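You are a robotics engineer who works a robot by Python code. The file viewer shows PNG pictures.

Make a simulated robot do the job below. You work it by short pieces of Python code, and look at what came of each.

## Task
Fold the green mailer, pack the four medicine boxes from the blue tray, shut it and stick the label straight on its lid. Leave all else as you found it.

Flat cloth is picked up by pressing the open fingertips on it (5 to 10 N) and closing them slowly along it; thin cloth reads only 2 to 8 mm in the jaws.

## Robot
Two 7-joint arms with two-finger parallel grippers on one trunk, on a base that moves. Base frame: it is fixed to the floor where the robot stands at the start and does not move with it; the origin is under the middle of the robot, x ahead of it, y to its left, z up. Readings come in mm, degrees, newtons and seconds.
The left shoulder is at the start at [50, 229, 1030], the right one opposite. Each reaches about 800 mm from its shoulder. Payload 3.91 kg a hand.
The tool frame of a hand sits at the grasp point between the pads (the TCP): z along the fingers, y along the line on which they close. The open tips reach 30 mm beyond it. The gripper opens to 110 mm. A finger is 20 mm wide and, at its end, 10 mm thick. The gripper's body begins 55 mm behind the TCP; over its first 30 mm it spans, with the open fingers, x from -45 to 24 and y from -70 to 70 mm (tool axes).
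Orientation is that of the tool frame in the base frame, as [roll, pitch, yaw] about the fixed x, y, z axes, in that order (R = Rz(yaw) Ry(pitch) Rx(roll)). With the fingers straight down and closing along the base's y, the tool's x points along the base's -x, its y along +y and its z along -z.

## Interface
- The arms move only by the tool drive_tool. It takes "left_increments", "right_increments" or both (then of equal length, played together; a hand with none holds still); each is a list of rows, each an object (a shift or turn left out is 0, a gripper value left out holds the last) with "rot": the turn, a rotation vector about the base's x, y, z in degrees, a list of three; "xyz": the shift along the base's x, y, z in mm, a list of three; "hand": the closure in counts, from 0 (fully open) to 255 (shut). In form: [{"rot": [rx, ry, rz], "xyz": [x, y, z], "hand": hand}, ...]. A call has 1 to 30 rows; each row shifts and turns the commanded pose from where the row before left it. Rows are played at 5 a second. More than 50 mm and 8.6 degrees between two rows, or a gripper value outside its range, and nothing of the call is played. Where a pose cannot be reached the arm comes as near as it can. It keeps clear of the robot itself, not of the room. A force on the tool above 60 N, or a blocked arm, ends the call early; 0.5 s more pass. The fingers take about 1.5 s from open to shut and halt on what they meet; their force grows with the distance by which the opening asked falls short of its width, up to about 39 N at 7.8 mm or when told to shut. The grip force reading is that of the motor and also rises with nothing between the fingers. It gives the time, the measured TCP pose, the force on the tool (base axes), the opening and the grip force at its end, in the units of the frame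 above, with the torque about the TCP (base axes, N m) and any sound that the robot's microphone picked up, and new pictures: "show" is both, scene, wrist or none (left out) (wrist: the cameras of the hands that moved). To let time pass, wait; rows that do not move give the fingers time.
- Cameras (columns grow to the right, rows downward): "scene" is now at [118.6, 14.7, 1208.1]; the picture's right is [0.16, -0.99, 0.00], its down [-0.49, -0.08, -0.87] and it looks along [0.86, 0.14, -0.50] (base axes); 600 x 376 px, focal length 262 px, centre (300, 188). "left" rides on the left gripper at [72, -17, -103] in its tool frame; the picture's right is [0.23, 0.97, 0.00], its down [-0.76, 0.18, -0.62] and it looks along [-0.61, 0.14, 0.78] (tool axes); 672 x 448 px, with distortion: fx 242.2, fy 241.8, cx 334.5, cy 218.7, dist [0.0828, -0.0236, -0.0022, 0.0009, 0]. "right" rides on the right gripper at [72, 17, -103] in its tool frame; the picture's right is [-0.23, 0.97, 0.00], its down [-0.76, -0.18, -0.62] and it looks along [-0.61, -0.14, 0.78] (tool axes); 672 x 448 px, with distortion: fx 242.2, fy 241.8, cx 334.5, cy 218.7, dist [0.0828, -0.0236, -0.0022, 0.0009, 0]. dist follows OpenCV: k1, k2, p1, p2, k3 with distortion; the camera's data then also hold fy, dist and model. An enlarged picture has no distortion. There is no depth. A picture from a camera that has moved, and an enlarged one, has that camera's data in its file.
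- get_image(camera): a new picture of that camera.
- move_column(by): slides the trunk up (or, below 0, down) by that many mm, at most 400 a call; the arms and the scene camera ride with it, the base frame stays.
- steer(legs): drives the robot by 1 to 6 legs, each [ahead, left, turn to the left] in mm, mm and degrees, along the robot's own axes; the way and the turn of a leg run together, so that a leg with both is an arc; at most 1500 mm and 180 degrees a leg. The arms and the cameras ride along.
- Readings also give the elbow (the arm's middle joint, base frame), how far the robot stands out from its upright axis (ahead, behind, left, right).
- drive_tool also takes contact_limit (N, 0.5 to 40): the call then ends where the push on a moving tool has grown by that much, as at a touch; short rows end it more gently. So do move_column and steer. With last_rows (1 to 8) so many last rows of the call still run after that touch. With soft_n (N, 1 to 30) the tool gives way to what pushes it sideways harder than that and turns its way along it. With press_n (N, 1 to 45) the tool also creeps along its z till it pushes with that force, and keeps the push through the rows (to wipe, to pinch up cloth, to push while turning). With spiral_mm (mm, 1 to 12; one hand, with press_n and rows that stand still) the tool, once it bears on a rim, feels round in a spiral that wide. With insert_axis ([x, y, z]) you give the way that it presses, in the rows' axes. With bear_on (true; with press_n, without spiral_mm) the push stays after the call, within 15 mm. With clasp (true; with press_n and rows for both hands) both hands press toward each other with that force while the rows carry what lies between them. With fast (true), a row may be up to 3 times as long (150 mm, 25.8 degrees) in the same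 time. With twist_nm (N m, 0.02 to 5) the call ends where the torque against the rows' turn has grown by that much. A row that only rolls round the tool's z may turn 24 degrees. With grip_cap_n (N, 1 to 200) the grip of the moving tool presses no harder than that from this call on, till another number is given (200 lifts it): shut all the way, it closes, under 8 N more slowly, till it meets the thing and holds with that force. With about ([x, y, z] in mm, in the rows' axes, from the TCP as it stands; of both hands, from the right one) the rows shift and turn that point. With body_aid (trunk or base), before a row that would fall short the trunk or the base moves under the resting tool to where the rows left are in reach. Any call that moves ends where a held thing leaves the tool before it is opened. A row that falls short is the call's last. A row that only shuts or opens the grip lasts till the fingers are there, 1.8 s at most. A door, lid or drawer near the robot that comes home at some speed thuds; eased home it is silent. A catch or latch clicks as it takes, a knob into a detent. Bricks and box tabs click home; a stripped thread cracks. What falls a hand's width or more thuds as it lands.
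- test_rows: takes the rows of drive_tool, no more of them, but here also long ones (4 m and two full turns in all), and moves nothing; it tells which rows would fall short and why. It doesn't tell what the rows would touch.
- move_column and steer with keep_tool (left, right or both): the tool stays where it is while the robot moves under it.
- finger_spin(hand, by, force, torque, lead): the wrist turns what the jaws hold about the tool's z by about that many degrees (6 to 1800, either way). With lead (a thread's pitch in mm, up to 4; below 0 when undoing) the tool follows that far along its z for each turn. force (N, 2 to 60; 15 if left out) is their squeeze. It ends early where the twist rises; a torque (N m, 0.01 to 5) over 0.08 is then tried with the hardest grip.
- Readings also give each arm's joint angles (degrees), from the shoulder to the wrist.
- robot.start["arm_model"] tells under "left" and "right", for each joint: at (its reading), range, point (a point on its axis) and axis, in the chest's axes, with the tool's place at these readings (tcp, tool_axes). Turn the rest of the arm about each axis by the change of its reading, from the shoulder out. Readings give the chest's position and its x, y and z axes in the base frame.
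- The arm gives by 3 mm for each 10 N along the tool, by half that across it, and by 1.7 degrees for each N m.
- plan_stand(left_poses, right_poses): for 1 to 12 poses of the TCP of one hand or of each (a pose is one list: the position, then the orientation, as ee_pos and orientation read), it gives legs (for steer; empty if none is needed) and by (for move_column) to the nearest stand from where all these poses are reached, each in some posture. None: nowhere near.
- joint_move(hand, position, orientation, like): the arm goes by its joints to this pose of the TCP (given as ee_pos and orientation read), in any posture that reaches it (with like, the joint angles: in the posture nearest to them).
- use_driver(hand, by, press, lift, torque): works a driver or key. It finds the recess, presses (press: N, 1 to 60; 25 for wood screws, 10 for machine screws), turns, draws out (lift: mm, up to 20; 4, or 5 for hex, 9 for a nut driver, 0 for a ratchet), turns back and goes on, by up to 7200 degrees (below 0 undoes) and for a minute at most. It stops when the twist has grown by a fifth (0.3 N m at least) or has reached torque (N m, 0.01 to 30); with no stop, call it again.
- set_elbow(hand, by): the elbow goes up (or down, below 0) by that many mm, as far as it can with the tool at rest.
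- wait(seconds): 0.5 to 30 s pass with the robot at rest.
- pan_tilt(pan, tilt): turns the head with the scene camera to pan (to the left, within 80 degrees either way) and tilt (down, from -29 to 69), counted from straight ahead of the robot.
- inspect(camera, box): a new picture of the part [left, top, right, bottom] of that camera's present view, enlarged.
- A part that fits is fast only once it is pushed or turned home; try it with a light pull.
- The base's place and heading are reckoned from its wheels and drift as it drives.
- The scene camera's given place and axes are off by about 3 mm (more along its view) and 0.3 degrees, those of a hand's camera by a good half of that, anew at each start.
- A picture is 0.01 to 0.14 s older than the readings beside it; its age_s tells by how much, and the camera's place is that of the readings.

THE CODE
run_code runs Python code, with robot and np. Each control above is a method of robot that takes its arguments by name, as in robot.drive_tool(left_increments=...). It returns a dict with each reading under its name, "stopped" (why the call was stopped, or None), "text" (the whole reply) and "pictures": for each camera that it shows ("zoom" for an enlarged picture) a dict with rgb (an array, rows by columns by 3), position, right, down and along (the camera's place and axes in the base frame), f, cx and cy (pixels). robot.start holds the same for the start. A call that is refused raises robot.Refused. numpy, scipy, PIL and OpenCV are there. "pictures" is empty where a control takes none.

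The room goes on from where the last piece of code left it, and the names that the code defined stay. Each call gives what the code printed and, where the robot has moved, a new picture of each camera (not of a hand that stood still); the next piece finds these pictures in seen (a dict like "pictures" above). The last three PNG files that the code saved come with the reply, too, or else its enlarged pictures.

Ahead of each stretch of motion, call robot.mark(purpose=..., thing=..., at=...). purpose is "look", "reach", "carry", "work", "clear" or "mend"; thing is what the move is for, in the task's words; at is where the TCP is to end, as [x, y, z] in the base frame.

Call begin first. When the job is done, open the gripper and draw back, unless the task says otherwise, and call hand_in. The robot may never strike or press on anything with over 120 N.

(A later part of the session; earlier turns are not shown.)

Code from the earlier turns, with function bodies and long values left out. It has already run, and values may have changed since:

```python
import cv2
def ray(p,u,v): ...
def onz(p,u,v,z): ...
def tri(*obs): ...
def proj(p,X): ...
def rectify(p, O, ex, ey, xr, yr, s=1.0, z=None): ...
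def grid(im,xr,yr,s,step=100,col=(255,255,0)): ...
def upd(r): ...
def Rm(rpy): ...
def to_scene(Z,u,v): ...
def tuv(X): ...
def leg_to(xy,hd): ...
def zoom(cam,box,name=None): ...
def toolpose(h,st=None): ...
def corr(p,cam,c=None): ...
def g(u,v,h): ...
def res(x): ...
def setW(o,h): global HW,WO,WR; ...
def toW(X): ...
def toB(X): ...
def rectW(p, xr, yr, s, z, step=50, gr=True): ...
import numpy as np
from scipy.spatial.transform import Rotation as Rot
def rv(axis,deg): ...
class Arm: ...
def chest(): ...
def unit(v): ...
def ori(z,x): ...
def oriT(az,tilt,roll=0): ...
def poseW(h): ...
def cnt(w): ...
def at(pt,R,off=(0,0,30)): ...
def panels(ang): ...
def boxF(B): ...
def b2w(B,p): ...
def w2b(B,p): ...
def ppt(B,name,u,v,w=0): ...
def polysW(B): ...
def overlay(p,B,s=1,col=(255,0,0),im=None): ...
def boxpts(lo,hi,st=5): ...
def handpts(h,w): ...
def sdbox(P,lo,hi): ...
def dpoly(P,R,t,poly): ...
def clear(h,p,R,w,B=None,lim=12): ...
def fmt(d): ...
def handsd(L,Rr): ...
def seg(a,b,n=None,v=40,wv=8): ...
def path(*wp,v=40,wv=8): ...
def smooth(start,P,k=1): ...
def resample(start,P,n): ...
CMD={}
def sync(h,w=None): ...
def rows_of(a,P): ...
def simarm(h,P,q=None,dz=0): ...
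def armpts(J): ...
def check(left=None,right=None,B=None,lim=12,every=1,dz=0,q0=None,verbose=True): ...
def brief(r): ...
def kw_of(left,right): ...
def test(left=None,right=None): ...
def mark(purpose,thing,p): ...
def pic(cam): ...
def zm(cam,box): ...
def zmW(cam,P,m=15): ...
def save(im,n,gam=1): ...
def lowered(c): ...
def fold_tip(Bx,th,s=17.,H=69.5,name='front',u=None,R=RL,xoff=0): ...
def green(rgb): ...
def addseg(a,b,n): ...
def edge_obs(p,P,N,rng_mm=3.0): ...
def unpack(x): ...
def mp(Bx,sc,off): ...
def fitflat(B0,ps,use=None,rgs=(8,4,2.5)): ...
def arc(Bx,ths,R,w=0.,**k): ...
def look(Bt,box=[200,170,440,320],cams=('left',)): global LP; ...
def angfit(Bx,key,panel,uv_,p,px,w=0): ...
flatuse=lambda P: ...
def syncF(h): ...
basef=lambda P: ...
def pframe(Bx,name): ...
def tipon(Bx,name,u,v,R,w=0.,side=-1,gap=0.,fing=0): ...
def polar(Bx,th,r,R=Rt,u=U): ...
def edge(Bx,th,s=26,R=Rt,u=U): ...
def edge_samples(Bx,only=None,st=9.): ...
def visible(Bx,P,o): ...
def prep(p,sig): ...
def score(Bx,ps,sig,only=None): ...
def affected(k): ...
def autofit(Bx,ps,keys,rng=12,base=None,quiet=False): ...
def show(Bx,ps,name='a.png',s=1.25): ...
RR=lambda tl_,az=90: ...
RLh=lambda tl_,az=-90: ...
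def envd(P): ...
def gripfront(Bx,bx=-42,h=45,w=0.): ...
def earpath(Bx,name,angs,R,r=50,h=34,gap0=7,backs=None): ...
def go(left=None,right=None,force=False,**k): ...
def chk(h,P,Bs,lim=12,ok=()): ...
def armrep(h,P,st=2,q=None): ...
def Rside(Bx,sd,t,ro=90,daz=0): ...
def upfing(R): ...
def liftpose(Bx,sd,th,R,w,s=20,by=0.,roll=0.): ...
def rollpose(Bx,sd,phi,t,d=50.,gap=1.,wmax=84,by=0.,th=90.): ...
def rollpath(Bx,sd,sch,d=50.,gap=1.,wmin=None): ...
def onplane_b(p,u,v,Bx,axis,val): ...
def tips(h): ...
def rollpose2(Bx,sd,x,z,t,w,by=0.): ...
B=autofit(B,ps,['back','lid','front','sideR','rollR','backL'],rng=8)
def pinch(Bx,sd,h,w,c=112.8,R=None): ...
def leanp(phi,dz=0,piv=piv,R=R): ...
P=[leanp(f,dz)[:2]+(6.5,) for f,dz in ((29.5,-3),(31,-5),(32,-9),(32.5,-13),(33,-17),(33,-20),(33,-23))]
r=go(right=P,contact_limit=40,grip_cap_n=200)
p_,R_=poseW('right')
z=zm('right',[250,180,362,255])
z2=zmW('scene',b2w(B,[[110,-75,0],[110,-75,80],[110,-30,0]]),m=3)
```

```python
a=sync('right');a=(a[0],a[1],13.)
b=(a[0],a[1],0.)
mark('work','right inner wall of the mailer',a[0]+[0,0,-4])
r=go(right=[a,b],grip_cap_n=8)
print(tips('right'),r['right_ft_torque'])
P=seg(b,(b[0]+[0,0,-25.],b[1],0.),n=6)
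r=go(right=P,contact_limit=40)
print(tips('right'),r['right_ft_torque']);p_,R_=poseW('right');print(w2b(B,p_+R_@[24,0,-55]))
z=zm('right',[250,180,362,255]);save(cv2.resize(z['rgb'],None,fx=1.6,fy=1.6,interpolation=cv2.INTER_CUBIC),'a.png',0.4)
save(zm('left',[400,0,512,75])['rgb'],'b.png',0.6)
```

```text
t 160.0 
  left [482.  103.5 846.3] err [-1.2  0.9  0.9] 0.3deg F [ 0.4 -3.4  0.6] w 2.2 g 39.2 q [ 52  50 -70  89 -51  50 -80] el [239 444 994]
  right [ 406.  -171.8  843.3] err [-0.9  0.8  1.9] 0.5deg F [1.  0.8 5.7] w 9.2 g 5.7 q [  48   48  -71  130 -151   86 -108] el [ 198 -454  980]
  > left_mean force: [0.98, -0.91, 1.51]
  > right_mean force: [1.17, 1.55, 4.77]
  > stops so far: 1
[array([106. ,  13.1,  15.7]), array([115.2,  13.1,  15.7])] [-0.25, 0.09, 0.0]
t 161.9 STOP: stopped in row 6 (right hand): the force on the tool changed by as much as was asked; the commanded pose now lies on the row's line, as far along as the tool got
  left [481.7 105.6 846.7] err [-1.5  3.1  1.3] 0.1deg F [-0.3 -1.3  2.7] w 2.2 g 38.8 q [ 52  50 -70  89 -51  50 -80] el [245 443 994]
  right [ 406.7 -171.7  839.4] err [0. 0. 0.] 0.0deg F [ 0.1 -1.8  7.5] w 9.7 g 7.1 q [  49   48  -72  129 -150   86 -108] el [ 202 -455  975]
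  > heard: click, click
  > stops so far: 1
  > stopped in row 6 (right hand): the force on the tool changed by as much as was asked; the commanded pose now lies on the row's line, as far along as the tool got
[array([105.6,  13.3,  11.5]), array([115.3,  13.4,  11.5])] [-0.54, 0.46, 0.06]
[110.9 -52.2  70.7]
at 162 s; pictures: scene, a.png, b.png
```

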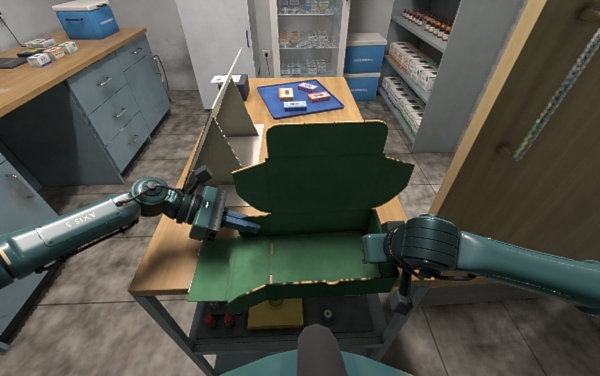

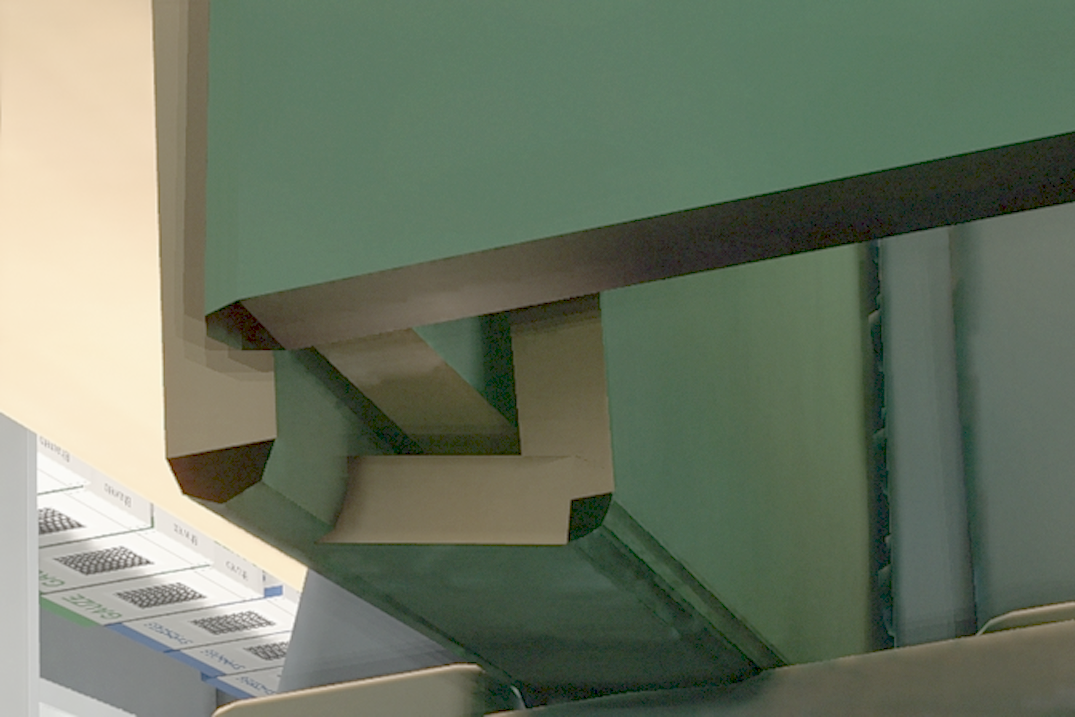

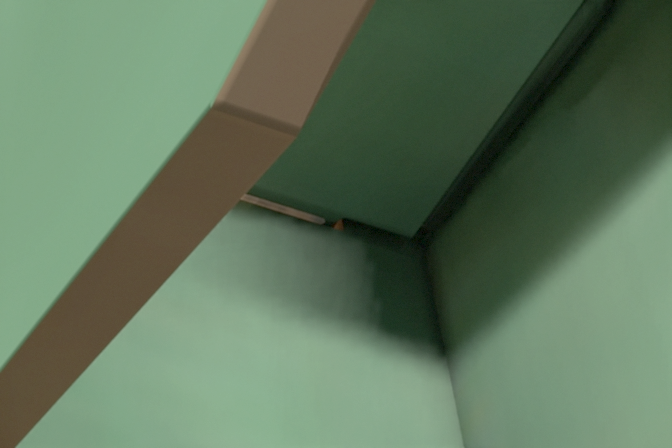

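```python
ps=zmW('scene',np.vstack(list(polysW(B).values())),m=6);pl=pic('left');pr=pic('right')
B['front']=88;B['rollR']=180;B['backR']=90;B['frontR']=90
B=autofit(B,[ps,pl],['x','y','yaw','front','back','frontL','lid','tuck','sideL','dustL'],rng=6,base=['base','sideL','innerL','front','back'])
show(B,[ps,pl],'a.png',1.4)
print(tips('right'),tips('left'))
```

```text
{'x': 409.3, 'y': -61.9, 'z': 802.5, 'yaw': 271.1, 'front': 84.6, 'back': 90.6, 'frontR': 90, 'frontL': -17.7, 'lid': -1.1, 'backR': 90, 'backL': 0.2, 'tuck': 4.0, 'sideR': 90, 'rollR': 180, 'sideL': 2.2, 'dustL': 0.8}
[array([104.9,  11.2,  11.5]), array([114.6,  11.2,  11.5])] [array([-139.6,   74.2,   30.3]), array([-139.5,   76.4,   30.3])]
at 162 s; pictures: a.png
```

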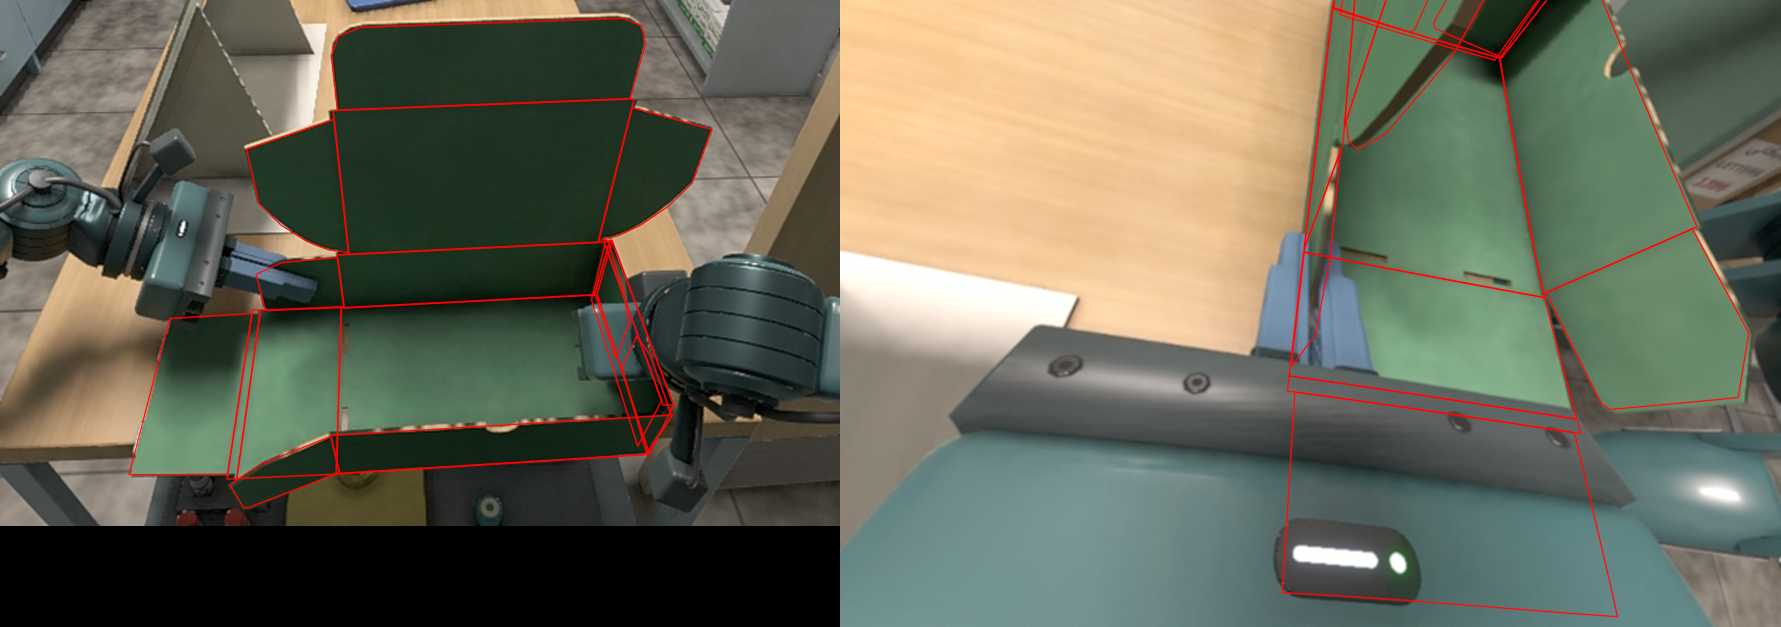

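```python
B['sideL']=0.5
RL=CMD['left'][1]
sch=[(0,14,28),(5,28,30),(14,42,33),(28,56,36),(44,66,39),(60,66,42),(76,66,44),(92,66,46),(106,66,47),(118,66,48),(128,66,48),(135,66,48),(139,66,48)]
P=[];Bs=[]
for a_,w_,r_ in sch:
    Bt=dict(B,backL=a_);P.append(tipon(Bt,'backL',33,r_,RL,w=w_,fing=-1,gap=1.0 if a_<10 else 0));Bs.append(Bt)
print(CMD['left'][0]);print(np.array([p[0] for p in P]).round())
chk('left',P,Bs,lim=14,ok=('backL',));armrep('left',P,3);test(left=P)
```

```text
[483.2 102.6 845.4]
[[477. 107. 850.]
 [468. 110. 850.]
 [455. 113. 849.]
 [439. 114. 849.]
 [422. 113. 849.]
 [411. 107. 849.]
 [403.  96. 849.]
 [398.  83. 849.]
 [397.  73. 849.]
 [398.  63. 849.]
 [401.  55. 849.]
 [404.  50. 849.]
 [406.  48. 849.]]
11 [404.  50. 849.] body:dustL=14
12 [406.  48. 849.] body:dustL=11
0 [ 52  51 -70  91 -51  50 -79] [239. 449. 998.]  
3 [ 49  57 -70 100 -51  46 -79] [ 214.  471. 1005.]  
6 [ 48  60 -72 108 -55  40 -74] [ 203.  479. 1008.]  
9 [ 50  56 -76 110 -61  36 -68] [ 220.  465. 1001.]  
12 [ 51  53 -76 108 -62  35 -66] [232. 454. 997.]  
every row is in reach
at 162 s; pictures: scene
```

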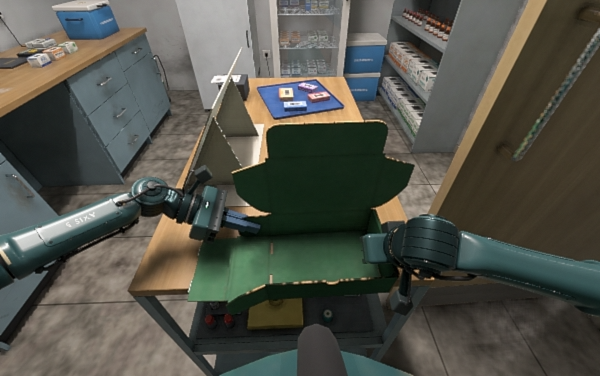

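```python
mark('work','back left ear of the mailer',P[-1])
a=CMD['right'];ra=(a[0]+[0,0,-1.5],a[1],0.)
r=go(left=P,right=[ra],grip_cap_n=200)
ps=zmW('scene',b2w(B,[[-190,-100,0],[120,-80,0],[-170,80,120],[120,80,80]]),m=6);pl=pic('left')
Bt=autofit(dict(B,backL=139),[ps,pl],['x','y','yaw','back','backL','front','frontL'],rng=6,base=['base','sideL','innerL','front'])
show(Bt,[ps,pl],'a.png',1.4)
```

```text
t 164.8 
  left [406.1  49.5 848.3] err [-0.2  1.8 -0.8] 0.3deg F [-0.1  0.6 -1. ] w 66.1 g 0.1 q [ 50  53 -75 108 -63  36 -65] el [232 455 995]
  right [ 406.4 -172.2  840.2] err [-0.3 -0.4  2.3] 0.8deg F [ 0.3  0.3 11.5] w 8.7 g 38.5 q [  48   48  -72  130 -151   85 -108] el [ 199 -455  980]
  > stops so far: 1
{'x': 410.3, 'y': -61.7, 'z': 802.5, 'yaw': 271.1, 'front': 83.2, 'back': 90.6, 'frontR': 90, 'frontL': -19.9, 'lid': -1.1, 'backR': 90, 'backL': 137.6, 'tuck': 4.0, 'sideR': 90, 'rollR': 180, 'sideL': 0.5, 'dustL': 0.8}
at 165 s; pictures: scene, left, a.png
```

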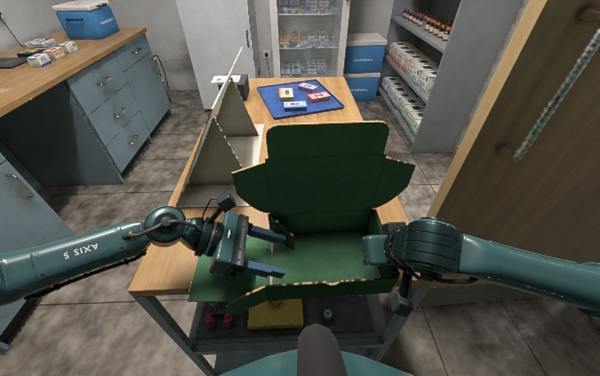

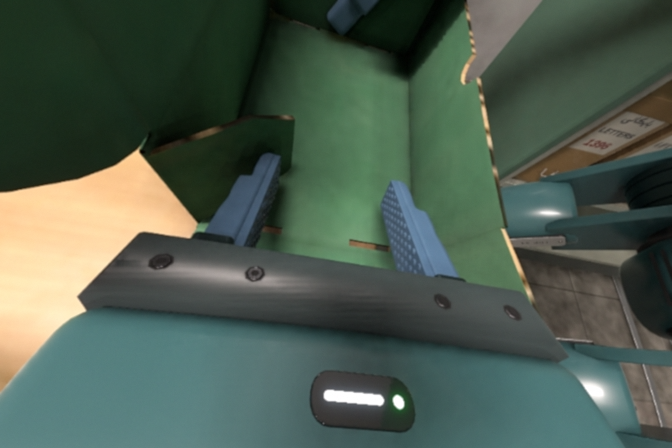

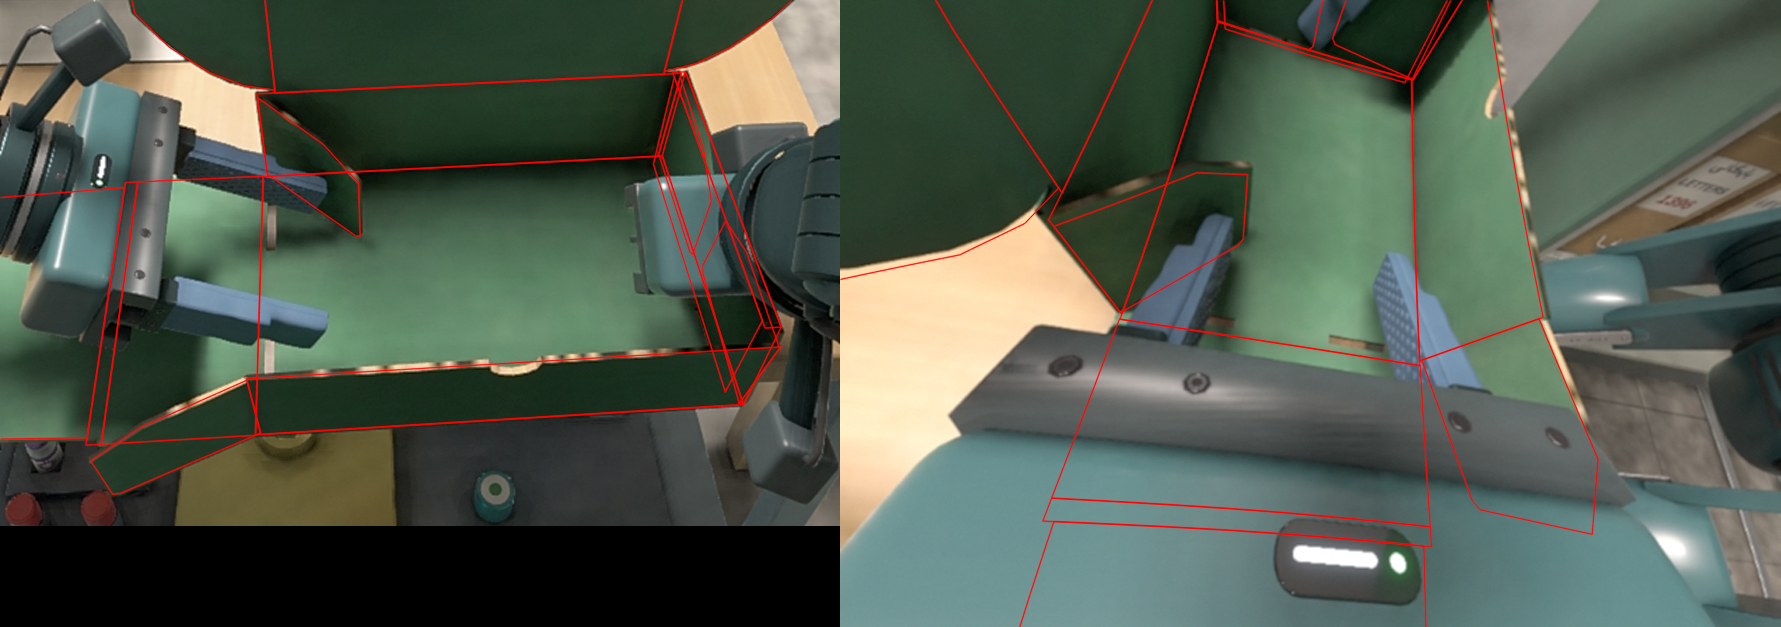

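```python
B=dict(Bt,backL=78,front=85.)
def tp(b,R=RL,w=0.): return (at(b2w(B,b),R),R,w)
print(tips('left'))
A=path(CMD['left'],tp([-112,-2,35],w=56),tp([-150,-16,36],w=38),tp([-184,-46,37],w=18),tp([-198,-86,37],w=0),tp([-196,-118,36]),tp([-178,-128,35]),tp([-163,-120,35]),v=48)
angs=[-8,8,26,44,62,80,98,114,127,136,141]
E,Bs=earpath(B,'frontL',angs,RL,r=49,h=34,gap0=0)
BA=[dict(B,backL=a) for a in (95,80,78)]
chk('left',A,BA,lim=14);print('sweep');chk('left',E,Bs,lim=14,ok=('frontL',));print([w2b(B,p[0]+p[1]@[0,0,30]).round() for p in E])
armrep('left',A+E,3);test(left=A+E)
```

```text
[array([-85.2, -35.5,  32. ]), array([-84.3,  30.6,  31.6])]
0 [406.  77. 851.] f-:backL=-1
4 [288. 158. 852.] f-:frontL=14
5 [279. 140. 851.] f-:frontL=14
6 [287. 125. 851.] f-:frontL=5
sweep
[array([-160.,  -96.,   32.]), array([-163.,  -83.,   33.]), array([-163.,  -68.,   35.]), array([-157.,  -53.,   36.]), array([-146.,  -40.,   37.]), array([-130.,  -31.,   38.]), array([-114.,  -28.,   38.]), array([-102.,  -29.,   38.]), array([-92., -32.,  38.]), array([-86., -36.,  38.]), array([-82., -38.,  37.])]
0 [ 48  57 -73 108 -59  39 -70] [ 214.  469. 1001.]  
3 [ 34  79 -67 122 -45  38 -90] [ 124.  525. 1060.]  
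6 [ 34  77 -71 129 -55  29 -81] [ 127.  523. 1051.]  
9 [ 38  71 -69 120 -54  36 -79] [ 151.  511. 1032.]  
12 [ 44  62 -70 114 -59  38 -71] [ 188.  488. 1010.]  
15 [ 47  57 -74 115 -66  34 -62] [211. 470. 999.]  
17 [ 48  56 -76 116 -69  32 -59] [216. 467. 998.]  
every row is in reach
at 165 s; pictures: scene
```

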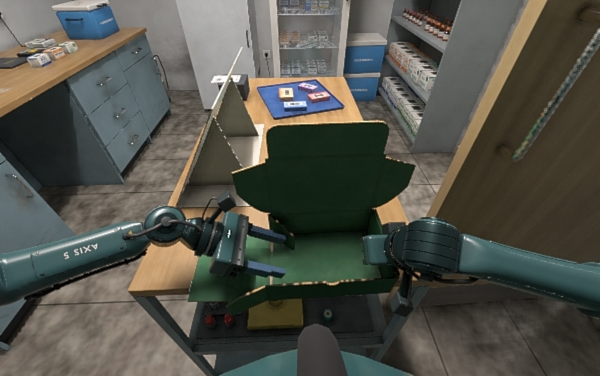

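```python
upd(robot.wait(seconds=3))
mark('work','front left ear of the mailer',E[-1])
r=go(left=A+E)
ps=zmW('scene',b2w(B,[[-190,-100,0],[120,-80,0],[-170,80,120],[120,80,80]]),m=6);pl=pic('left')
Bt=autofit(dict(B,frontL=141),[ps,pl],['x','y','yaw','back','backL','front','frontL'],rng=8,base=['base','sideL','innerL','back'])
show(Bt,[ps,pl],'a.png',1.4)
```

```text
t 171.8 
  left [369.6  47.2 853.5] err [-1.   0.9 -0.3] 0.1deg F [0.8 0.9 0.1] w 0.0 g 28.0 q [ 48  56 -76 116 -69  32 -60] el [ 217  466 1000]
  right [ 406.4 -172.2  840.2] err [-0.2 -0.5  2.3] 0.7deg F [-1.  -0.1 11.3] w 8.7 g 38.8 q [  48   48  -72  130 -151   85 -108] el [ 198 -456  978]
  > stops so far: 1
{'x': 409.8, 'y': -60.7, 'z': 802.5, 'yaw': 270.7, 'front': 83.9, 'back': 90.6, 'frontR': 90, 'frontL': 143.4, 'lid': -1.1, 'backR': 90, 'backL': 79.1, 'tuck': 4.0, 'sideR': 90, 'rollR': 180, 'sideL': 0.5, 'dustL': 0.8}
at 172 s; pictures: scene, left, a.png
```

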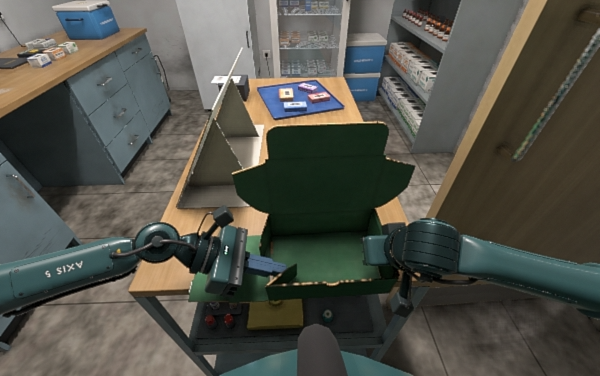

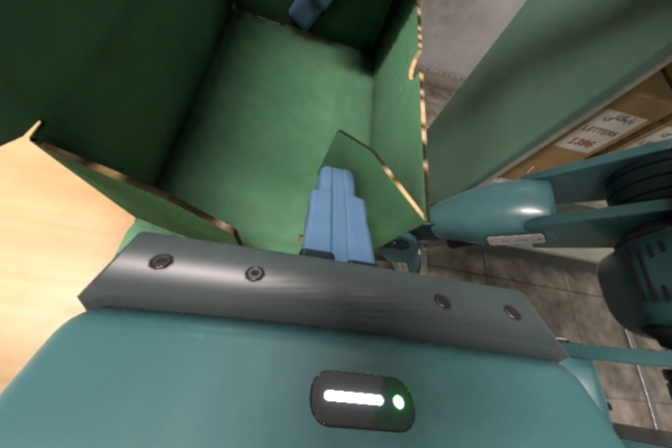

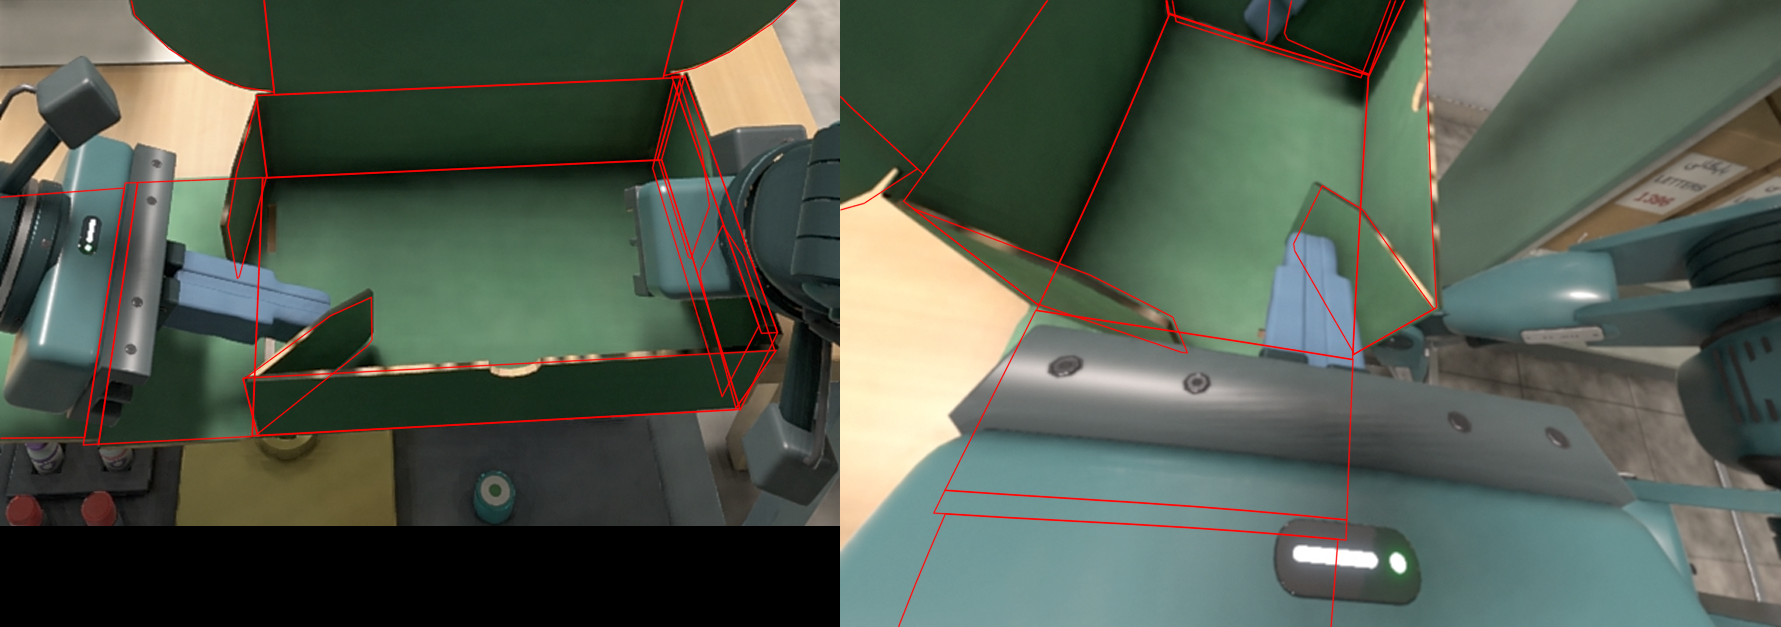

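```python
Bt=autofit(dict(Bt,back=86,lid=2),[ps,pl],['back','lid','tuck','backL','dustL'],rng=5)
B=dict(Bt,frontL=80)
byv=boxF(B)[0][:,1];edgeR=b2w(B,[114,0,-2.5])
def rollR(P,deg,dz=0.):
    Q=rv(byv,deg);return (edgeR+Q@(P[0]-edgeR)+[0,0,dz],Q@P[1],P[2])
R0=CMD['right']
R45=Rside(B,'L',45)
pre=(at(b2w(B,[-280,0,-2.5+10.5]),R45),R45,0.)
mid=tp([-150,-32,48])
mid=(mid[0],Rot.from_rotvec(Rot.from_matrix(R45@RL.T).as_rotvec()*0.12).as_matrix()@RL,0.)
m2=(at(b2w(B,[-272,-4,42]),R45),Rot.from_rotvec(Rot.from_matrix(R45@RL.T).as_rotvec()*0.8).as_matrix()@RL,0.)
A=smooth(CMD['left'],path(CMD['left'],mid,m2,pre,v=40,wv=8))
print(len(A));chk('left',A,[dict(B,frontL=a) for a in (110,85,80)],lim=14);armrep('left',A,3)
Rr=[R0]*(len(A)-2)+[rollR(R0,d) for d in (0.5,1.8,3.4,4.6,5.)]
test(left=A,right=Rr)
```

```text
{'x': 409.8, 'y': -60.7, 'z': 802.5, 'yaw': 270.7, 'front': 83.9, 'back': 90.3, 'frontR': 90, 'frontL': 143.4, 'lid': 0.5, 'backR': 90, 'backL': 79.1, 'tuck': 4.0, 'sideR': 90, 'rollR': 180, 'sideL': 0.5, 'dustL': 1.6}
13
0 [373.  81. 859.] f+:frontL=8 f-:frontL=11
12 [406. 241. 832.] f+:table=3 f-:table=10
0 [ 47  61 -72 115 -63  37 -71] [ 198.  483. 1010.]  
3 [ 44  67 -65 112 -56  49 -99] [ 173.  502. 1029.]  
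6 [  44   70  -62  109  -57   56 -123] [ 163.  510. 1041.]  
9 [  43   73  -59  106  -59   60 -146] [ 152.  516. 1051.]  
12 [  38   72  -57  104  -64   58 -165] [ 149.  514. 1040.]  
every row is in reach
at 172 s; pictures: scene
```

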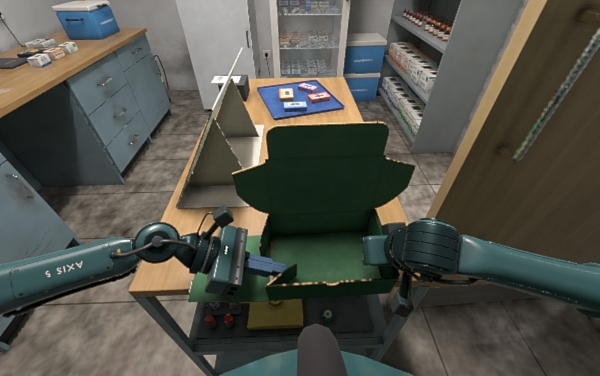

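```python
Bl=dict(B,backL=90,frontL=90)
ls=[(12,45,0,2,78),(19,46,10,6,80),(28,48,24,11,82),(38,50,40,14,84),(49,53,58,15,86),(60,56,72,15,88),(71,59,80,15,90),(81,60,80,15,90),(89,60,80,15,90)]
LP=[];LB=[]
for th,t,w,ro_,rr in ls:
    p_,b_=liftpose(Bl,'L',th,Rside(B,'L',t,ro=90),w,s=22,roll=ro_);LP.append(p_);LB.append(b_)
q=simarm('left',A)[-1][0]
chk('left',LP,LB,lim=12,ok=('innerL',));q=armrep('left',LP,1,q)
rp=rollpath(Bl,'L',[(30,56),(45,52),(60,49),(75,45),(88,42)])+[rollpose(Bl,'L',ph,t,d=47,gap=0) for ph,t in ((102,34),(117,25),(130,18),(142,12),(153,7),(163,3))]
RP=[x[0] for x in rp];RB=[x[1] for x in rp]
chk('left',RP,RB,lim=12,ok=('innerL','sideL','spineL'));q=armrep('left',RP,1,q)
print([round(x[2]) for x in RP])
```

```text
0 [407. 212. 832.] f+:table=4 f-:table=11
0 [  43   70  -63  107  -67   55 -160] [ 162.  509. 1038.]  
1 [  44   71  -62  108  -65   55 -159] [ 161.  511. 1043.]  
2 [  45   71  -61  110  -63   56 -157] [ 162.  511. 1046.]  
3 [  46   71  -60  111  -62   55 -156] [ 165.  511. 1046.]  
4 [  45   70  -59  111  -60   54 -157] [ 168.  508. 1041.]  
5 [  44   68  -59  112  -59   52 -157] [ 173.  504. 1033.]  
6 [  44   65  -59  112  -59   50 -156] [ 181.  497. 1023.]  
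7 [  45   62  -60  113  -61   48 -153] [ 192.  489. 1016.]  
8 [  47   60  -62  113  -64   46 -150] [ 202.  481. 1011.]  
2 [408.  59. 895.] f+:backL=8 f+:frontL=8
3 [408.  52. 887.] f+:frontL=4 f+:backL=4
4 [409.  50. 878.] f+:frontL=4 f+:backL=4
5 [409.  48. 876.] f+:frontL=3 f+:backL=3
6 [409.  45. 872.] f+:frontL=3 f+:backL=3
7 [409.  44. 868.] f+:frontL=3 f+:backL=3
8 [409.  45. 864.] f+:frontL=3 f+:backL=3
9 [409.  46. 861.] f+:frontL=3 f+:backL=3
10 [409.  47. 859.] f+:backL=3 f+:frontL=3
0 [  51   58  -65  114  -71   47 -142] [ 217.  474. 1015.]  
1 [  56   55  -68  115  -78   49 -133] [ 234.  463. 1018.]  
2 [  57   53  -70  115  -82   50 -128] [ 244.  455. 1018.]  
3 [  59   50  -72  114  -87   52 -124] [ 255.  446. 1019.]  
4 [  60   49  -74  114  -90   54 -121] [ 262.  440. 1018.]  
5 [  65   46  -77  114  -95   61 -114] [ 280.  426. 1027.]  
6 [  69   41  -80  113  -98   69 -108] [ 300.  406. 1036.]  
7 [  72   37  -82  111 -100   75 -104] [ 314.  389. 1043.]  
8 [  74   34  -84  110 -101   80 -102] [ 324.  373. 1048.]  
9 [  75   31  -86  108 -102   83 -100] [ 332.  360. 1052.]  
10 [  76   29  -87  107 -102   87  -99] [ 338.  349. 1055.]  
[80, 80, 80, 77, 77, 64, 55, 47, 39, 31, 23]
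at 172 s; pictures: none, as the robot has not moved
```

```python
upd(robot.wait(seconds=3))
mark('reach','left side wall of the mailer',pre)
r=go(left=A,right=Rr)
print(r['right_ft_torque'])
ps=zmW('scene',b2w(B,[[-300,-100,0],[120,-80,0],[-170,80,120],[120,80,80]]),m=6);pl=pic('left')
show(B,[ps,pl],'a.png',1.4)
```

```text
t 178.2 
  left [405.  241.9 830.3] err [-1.3  1.4 -1.4] 0.3deg F [-0.2  0.1 -0.3] w 0.0 g 27.9 q [  39   73  -58  104  -63   57 -166] el [ 149  515 1046]
  right [ 406.4 -176.   839.3] err [-0.4 -1.   1.3] 1.2deg F [ 0.1 -1.6 13. ] w 8.7 g 39.1 q [  47   51  -70  130 -150   79 -107] el [ 189 -465  983]
  > stops so far: 1
[-0.55, 0.32, 0.05]
at 178 s; pictures: scene, right, left, a.png
```

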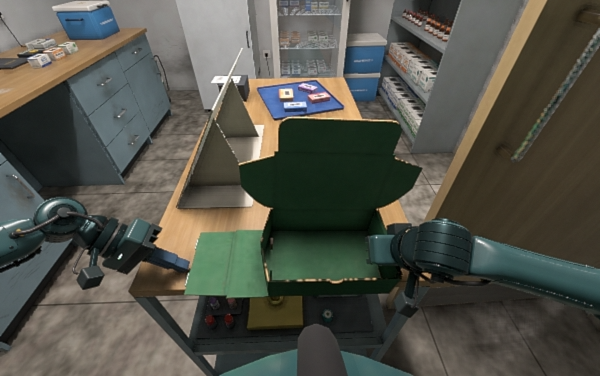

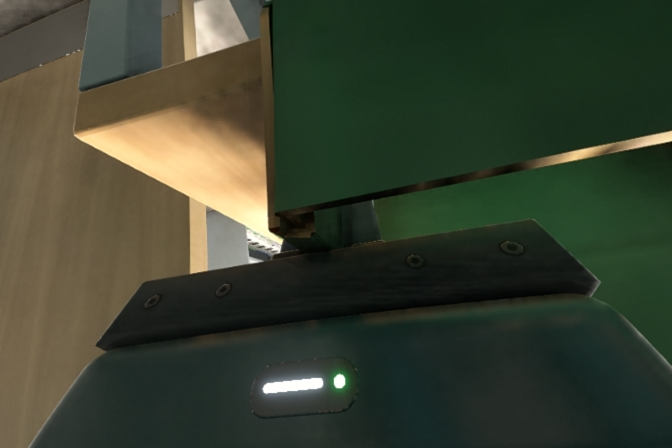

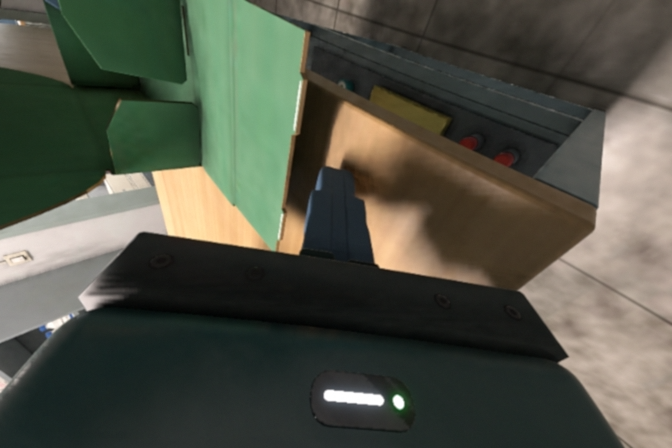

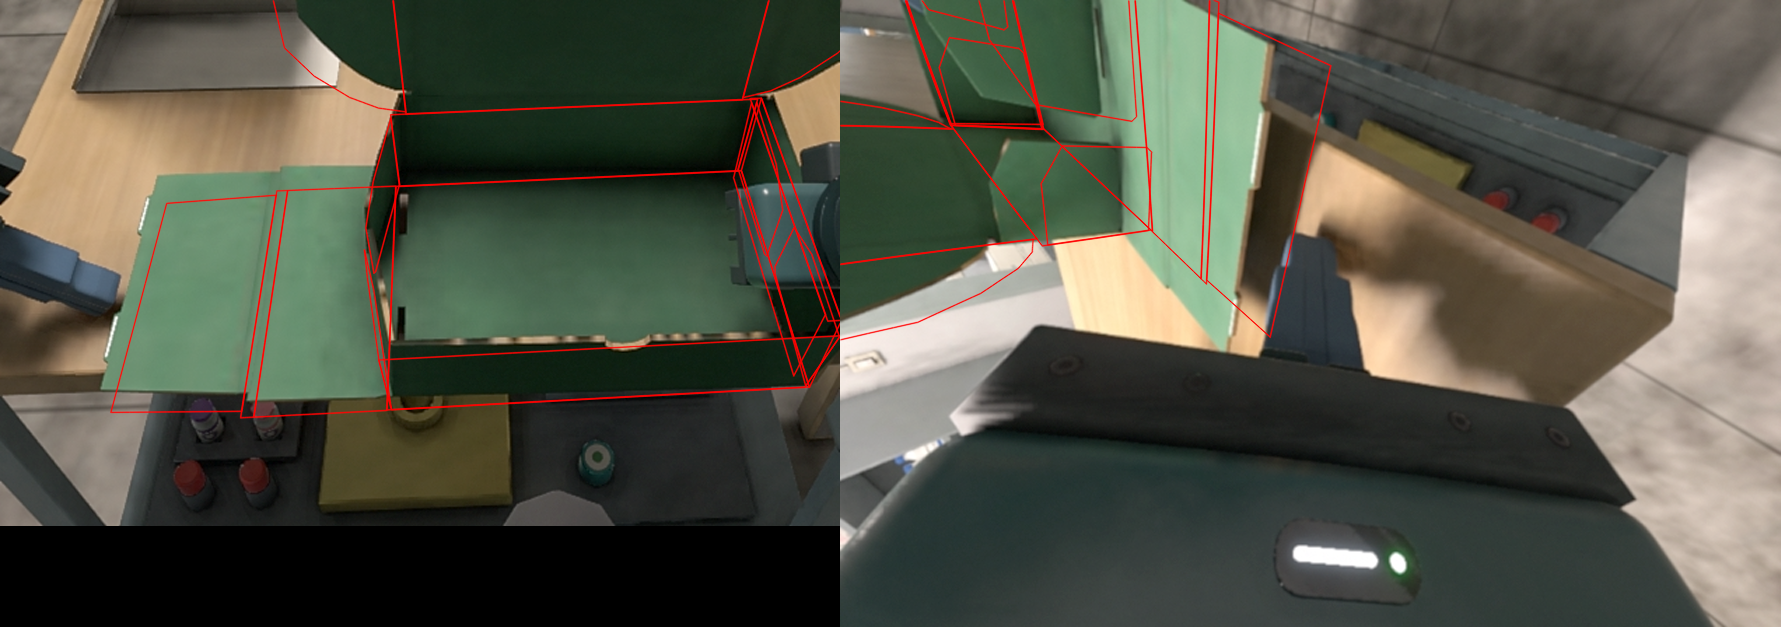

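```python
e=tri((ps,101/1.4,389/1.4),(pl,435/1.4,43/1.4));e=e[0] if isinstance(e,tuple) else e
eb=w2b(B,toW(e));print(eb)
assert eb[2]>22
Lp=[(LP[0][0]+[0,12,0.5],LP[0][1],0.)]+LP
Rr=[rollR(R0,d) for d in (5,5,4.5,2.5,0,-1.5,-2,-2,-2,-2)]
mark('work','left side wall of the mailer',LP[-1])
r=go(left=Lp,right=Rr)
print(r['right_ft_torque'])
ps=zmW('scene',b2w(B,[[-200,-100,0],[120,-80,0],[-170,80,160],[120,80,80]]),m=6);pl=pic('left')
show(LB[-1],[ps,pl],'a.png',1.4)
```

```text
[-261.3  -69.5   27.1]
t 180.6 
  left [406.4  98.  899.6] err [-1.6  1.2 -0.2] 0.6deg F [-0.7  0.7 -0.1] w 79.8 g 0.0 q [  45   60  -60  114  -65   47 -149] el [ 202  481 1009]
  right [ 405.9 -172.8  839.7] err [-0.8 -2.4  1.9] 1.5deg F [-0.4 -4.2 12.3] w 8.7 g 39.1 q [  49   47  -72  130 -151   86 -108] el [ 203 -451  977]
  > stops so far: 1
[-0.04, 0.83, 0.12]
at 181 s; pictures: scene, right, left, a.png
```

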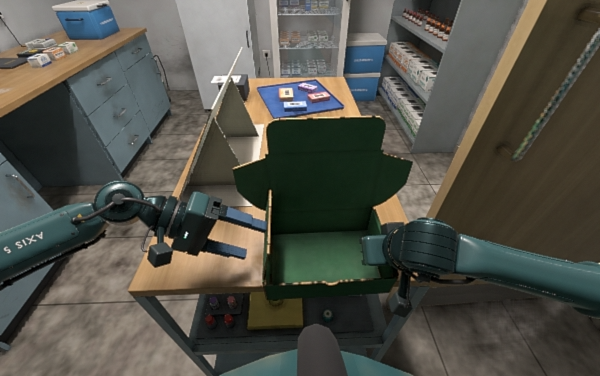

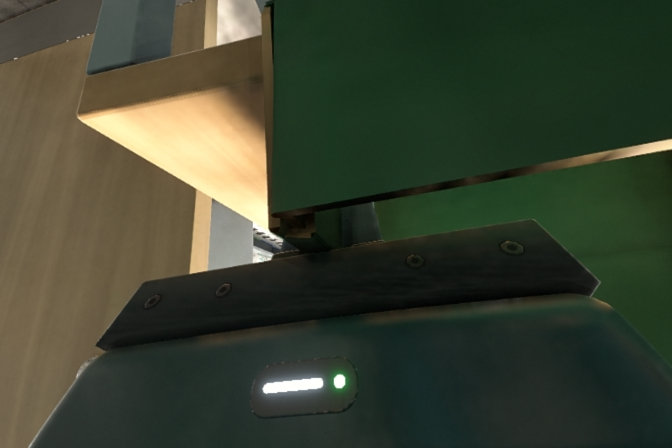

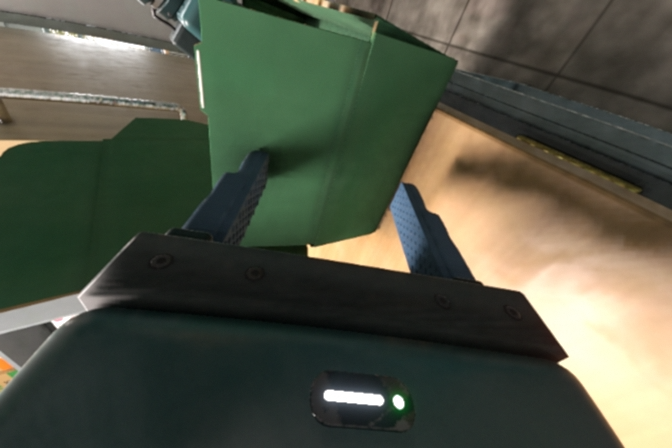

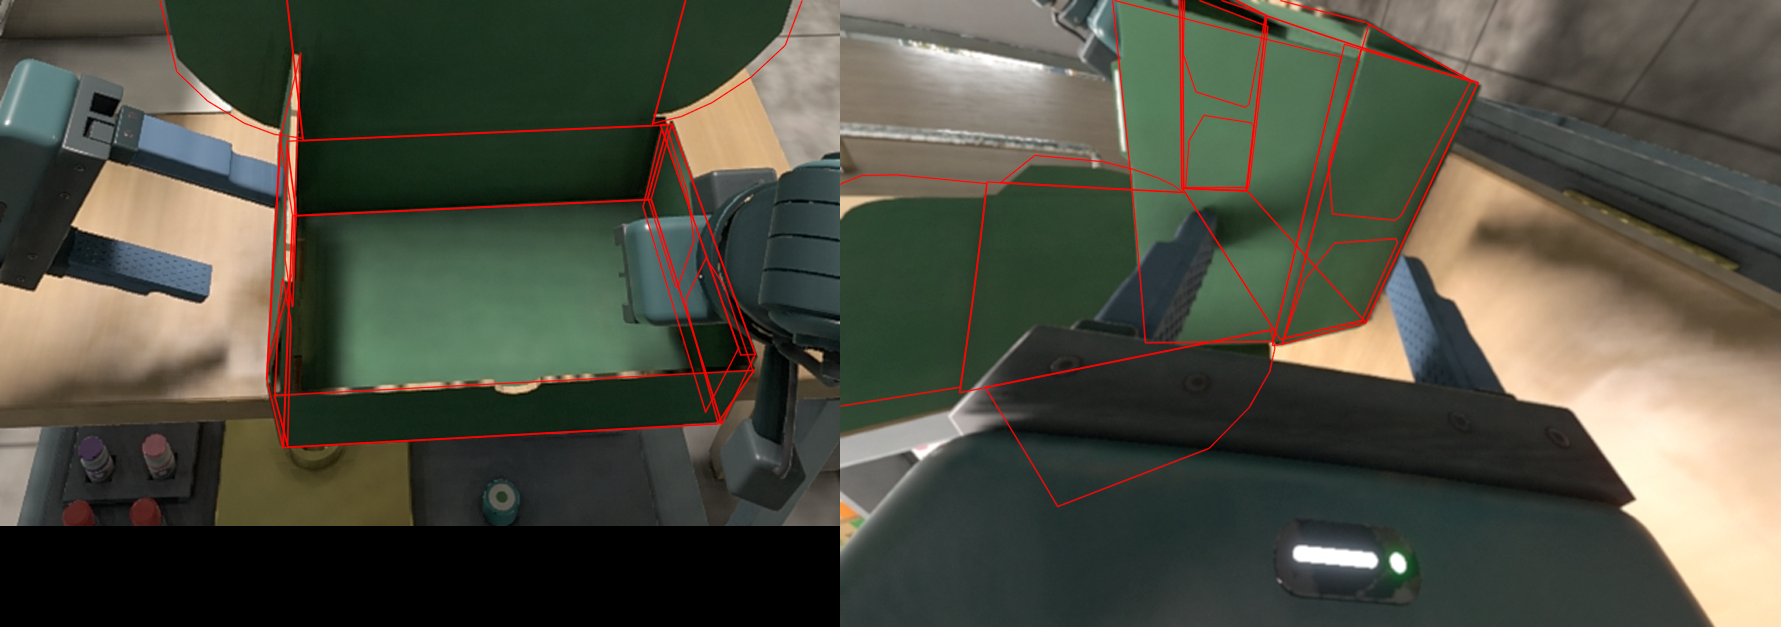

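```python
pf=zmW('scene',np.vstack(list(polysW(LB[-1]).values())),m=6)
best=None
for bk in (80,83,86,89):
    for ld in (-6,-2,2):
        Bt=dict(LB[-1],back=bk,lid=ld);s_=score(Bt,[pf,pl,ps],2.0,['back','lid','dustL','dustR','tuck'])
        if best is None or s_>best[0]: best=(s_,Bt)
Bt=autofit(best[1],[pf,pl,ps],['x','y','yaw','back','lid','tuck','dustL','dustR','front','sideL','rollL'],rng=4,base=['base','front','sideL'])
show(Bt,[pf,pl],'a.png',1.4)
z=zmW('scene',b2w(B,[[-115,-80,70],[-115,80,70],[-100,0,0],[-100,0,140]]),m=3)
save(cv2.resize(z['rgb'],None,fx=2,fy=2,interpolation=cv2.INTER_CUBIC),'c.png',0.55)
```

```text
{'x': 410.1, 'y': -59.6, 'z': 802.5, 'yaw': 271.0, 'front': 83.5, 'back': 85.7, 'frontR': 90, 'frontL': 90, 'lid': 3.3, 'backR': 90, 'backL': 90, 'tuck': -1.9, 'sideR': 90, 'rollR': 180, 'sideL': 94.9, 'dustL': -1.8, 'rollL': 8.2, 'dustR': 2.9}
at 181 s; pictures: a.png, c.png
```

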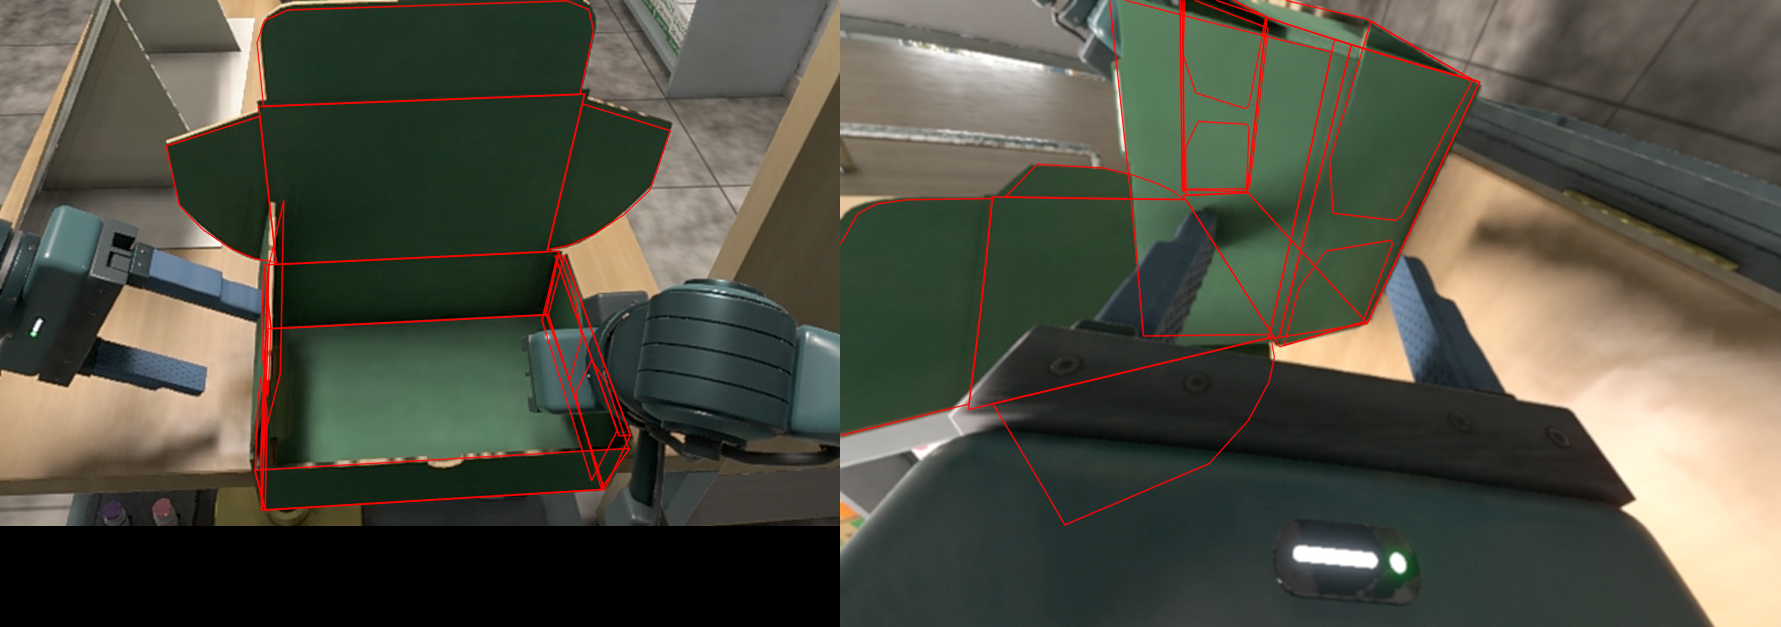

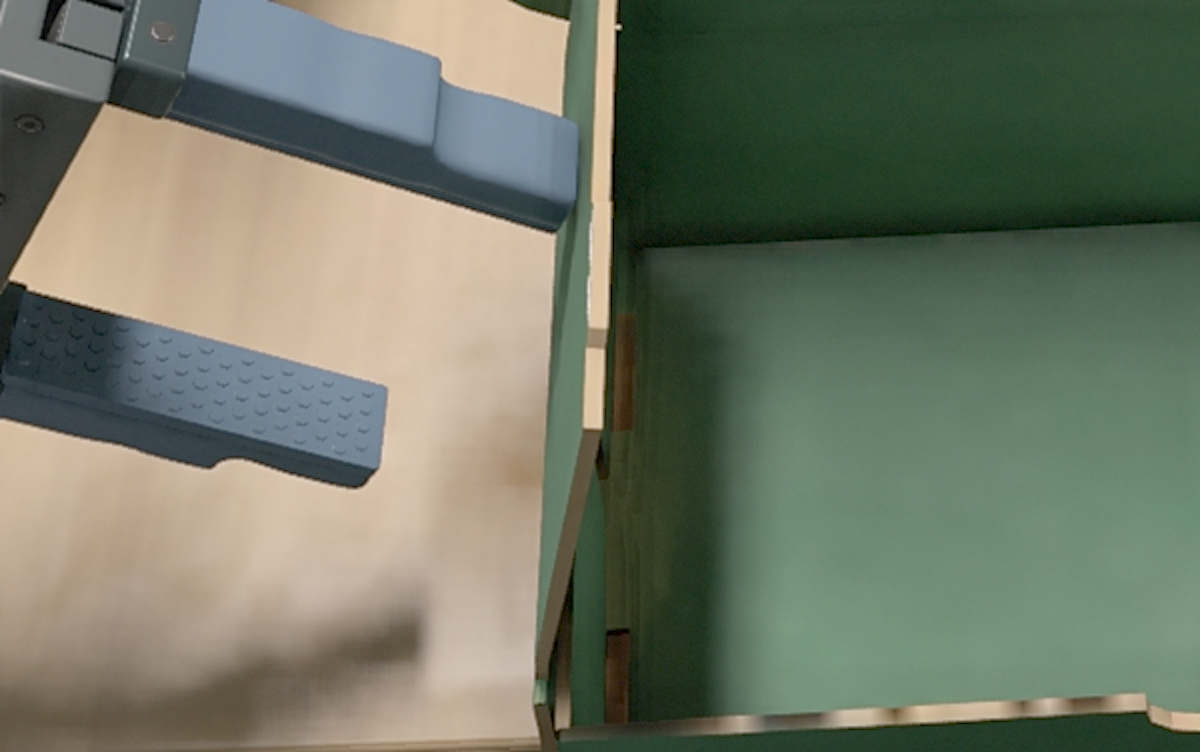

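```python
B=dict(Bt,y=-60.2,yaw=270.9,sideL=90,rollL=12)
rp=rollpath(B,'L',[(30,56),(45,52),(60,49),(75,45),(88,42)])+[rollpose(B,'L',ph,t,d=47,gap=0) for ph,t in ((102,34),(117,25),(130,18),(142,12),(153,7),(163,3))]
RP=[x[0] for x in rp];RB=[x[1] for x in rp]
chk('left',RP,RB,lim=10,ok=('innerL','sideL','spineL','frontL','backL'))
mark('work','left inner wall of the mailer',RP[-1])
r=go(left=RP,contact_limit=13)
print(tips('left'),r['right_ft_torque'])
ps=zmW('scene',b2w(B,[[-200,-100,0],[60,-80,0],[-170,80,120],[60,80,80]]),m=6);pl=pic('left')
show(RB[-1],[ps,pl],'a.png',1.4)
```

```text
Traceback (most recent call last):
  File "code112", line 6, in <module>
    r=go(left=RP,contact_limit=13)
  File "code71", line 8, in go
    r=_go0(left,right,**k)
Refused: row 7 steps farther than a row can; nothing moved
at 181 s; pictures: scene
```

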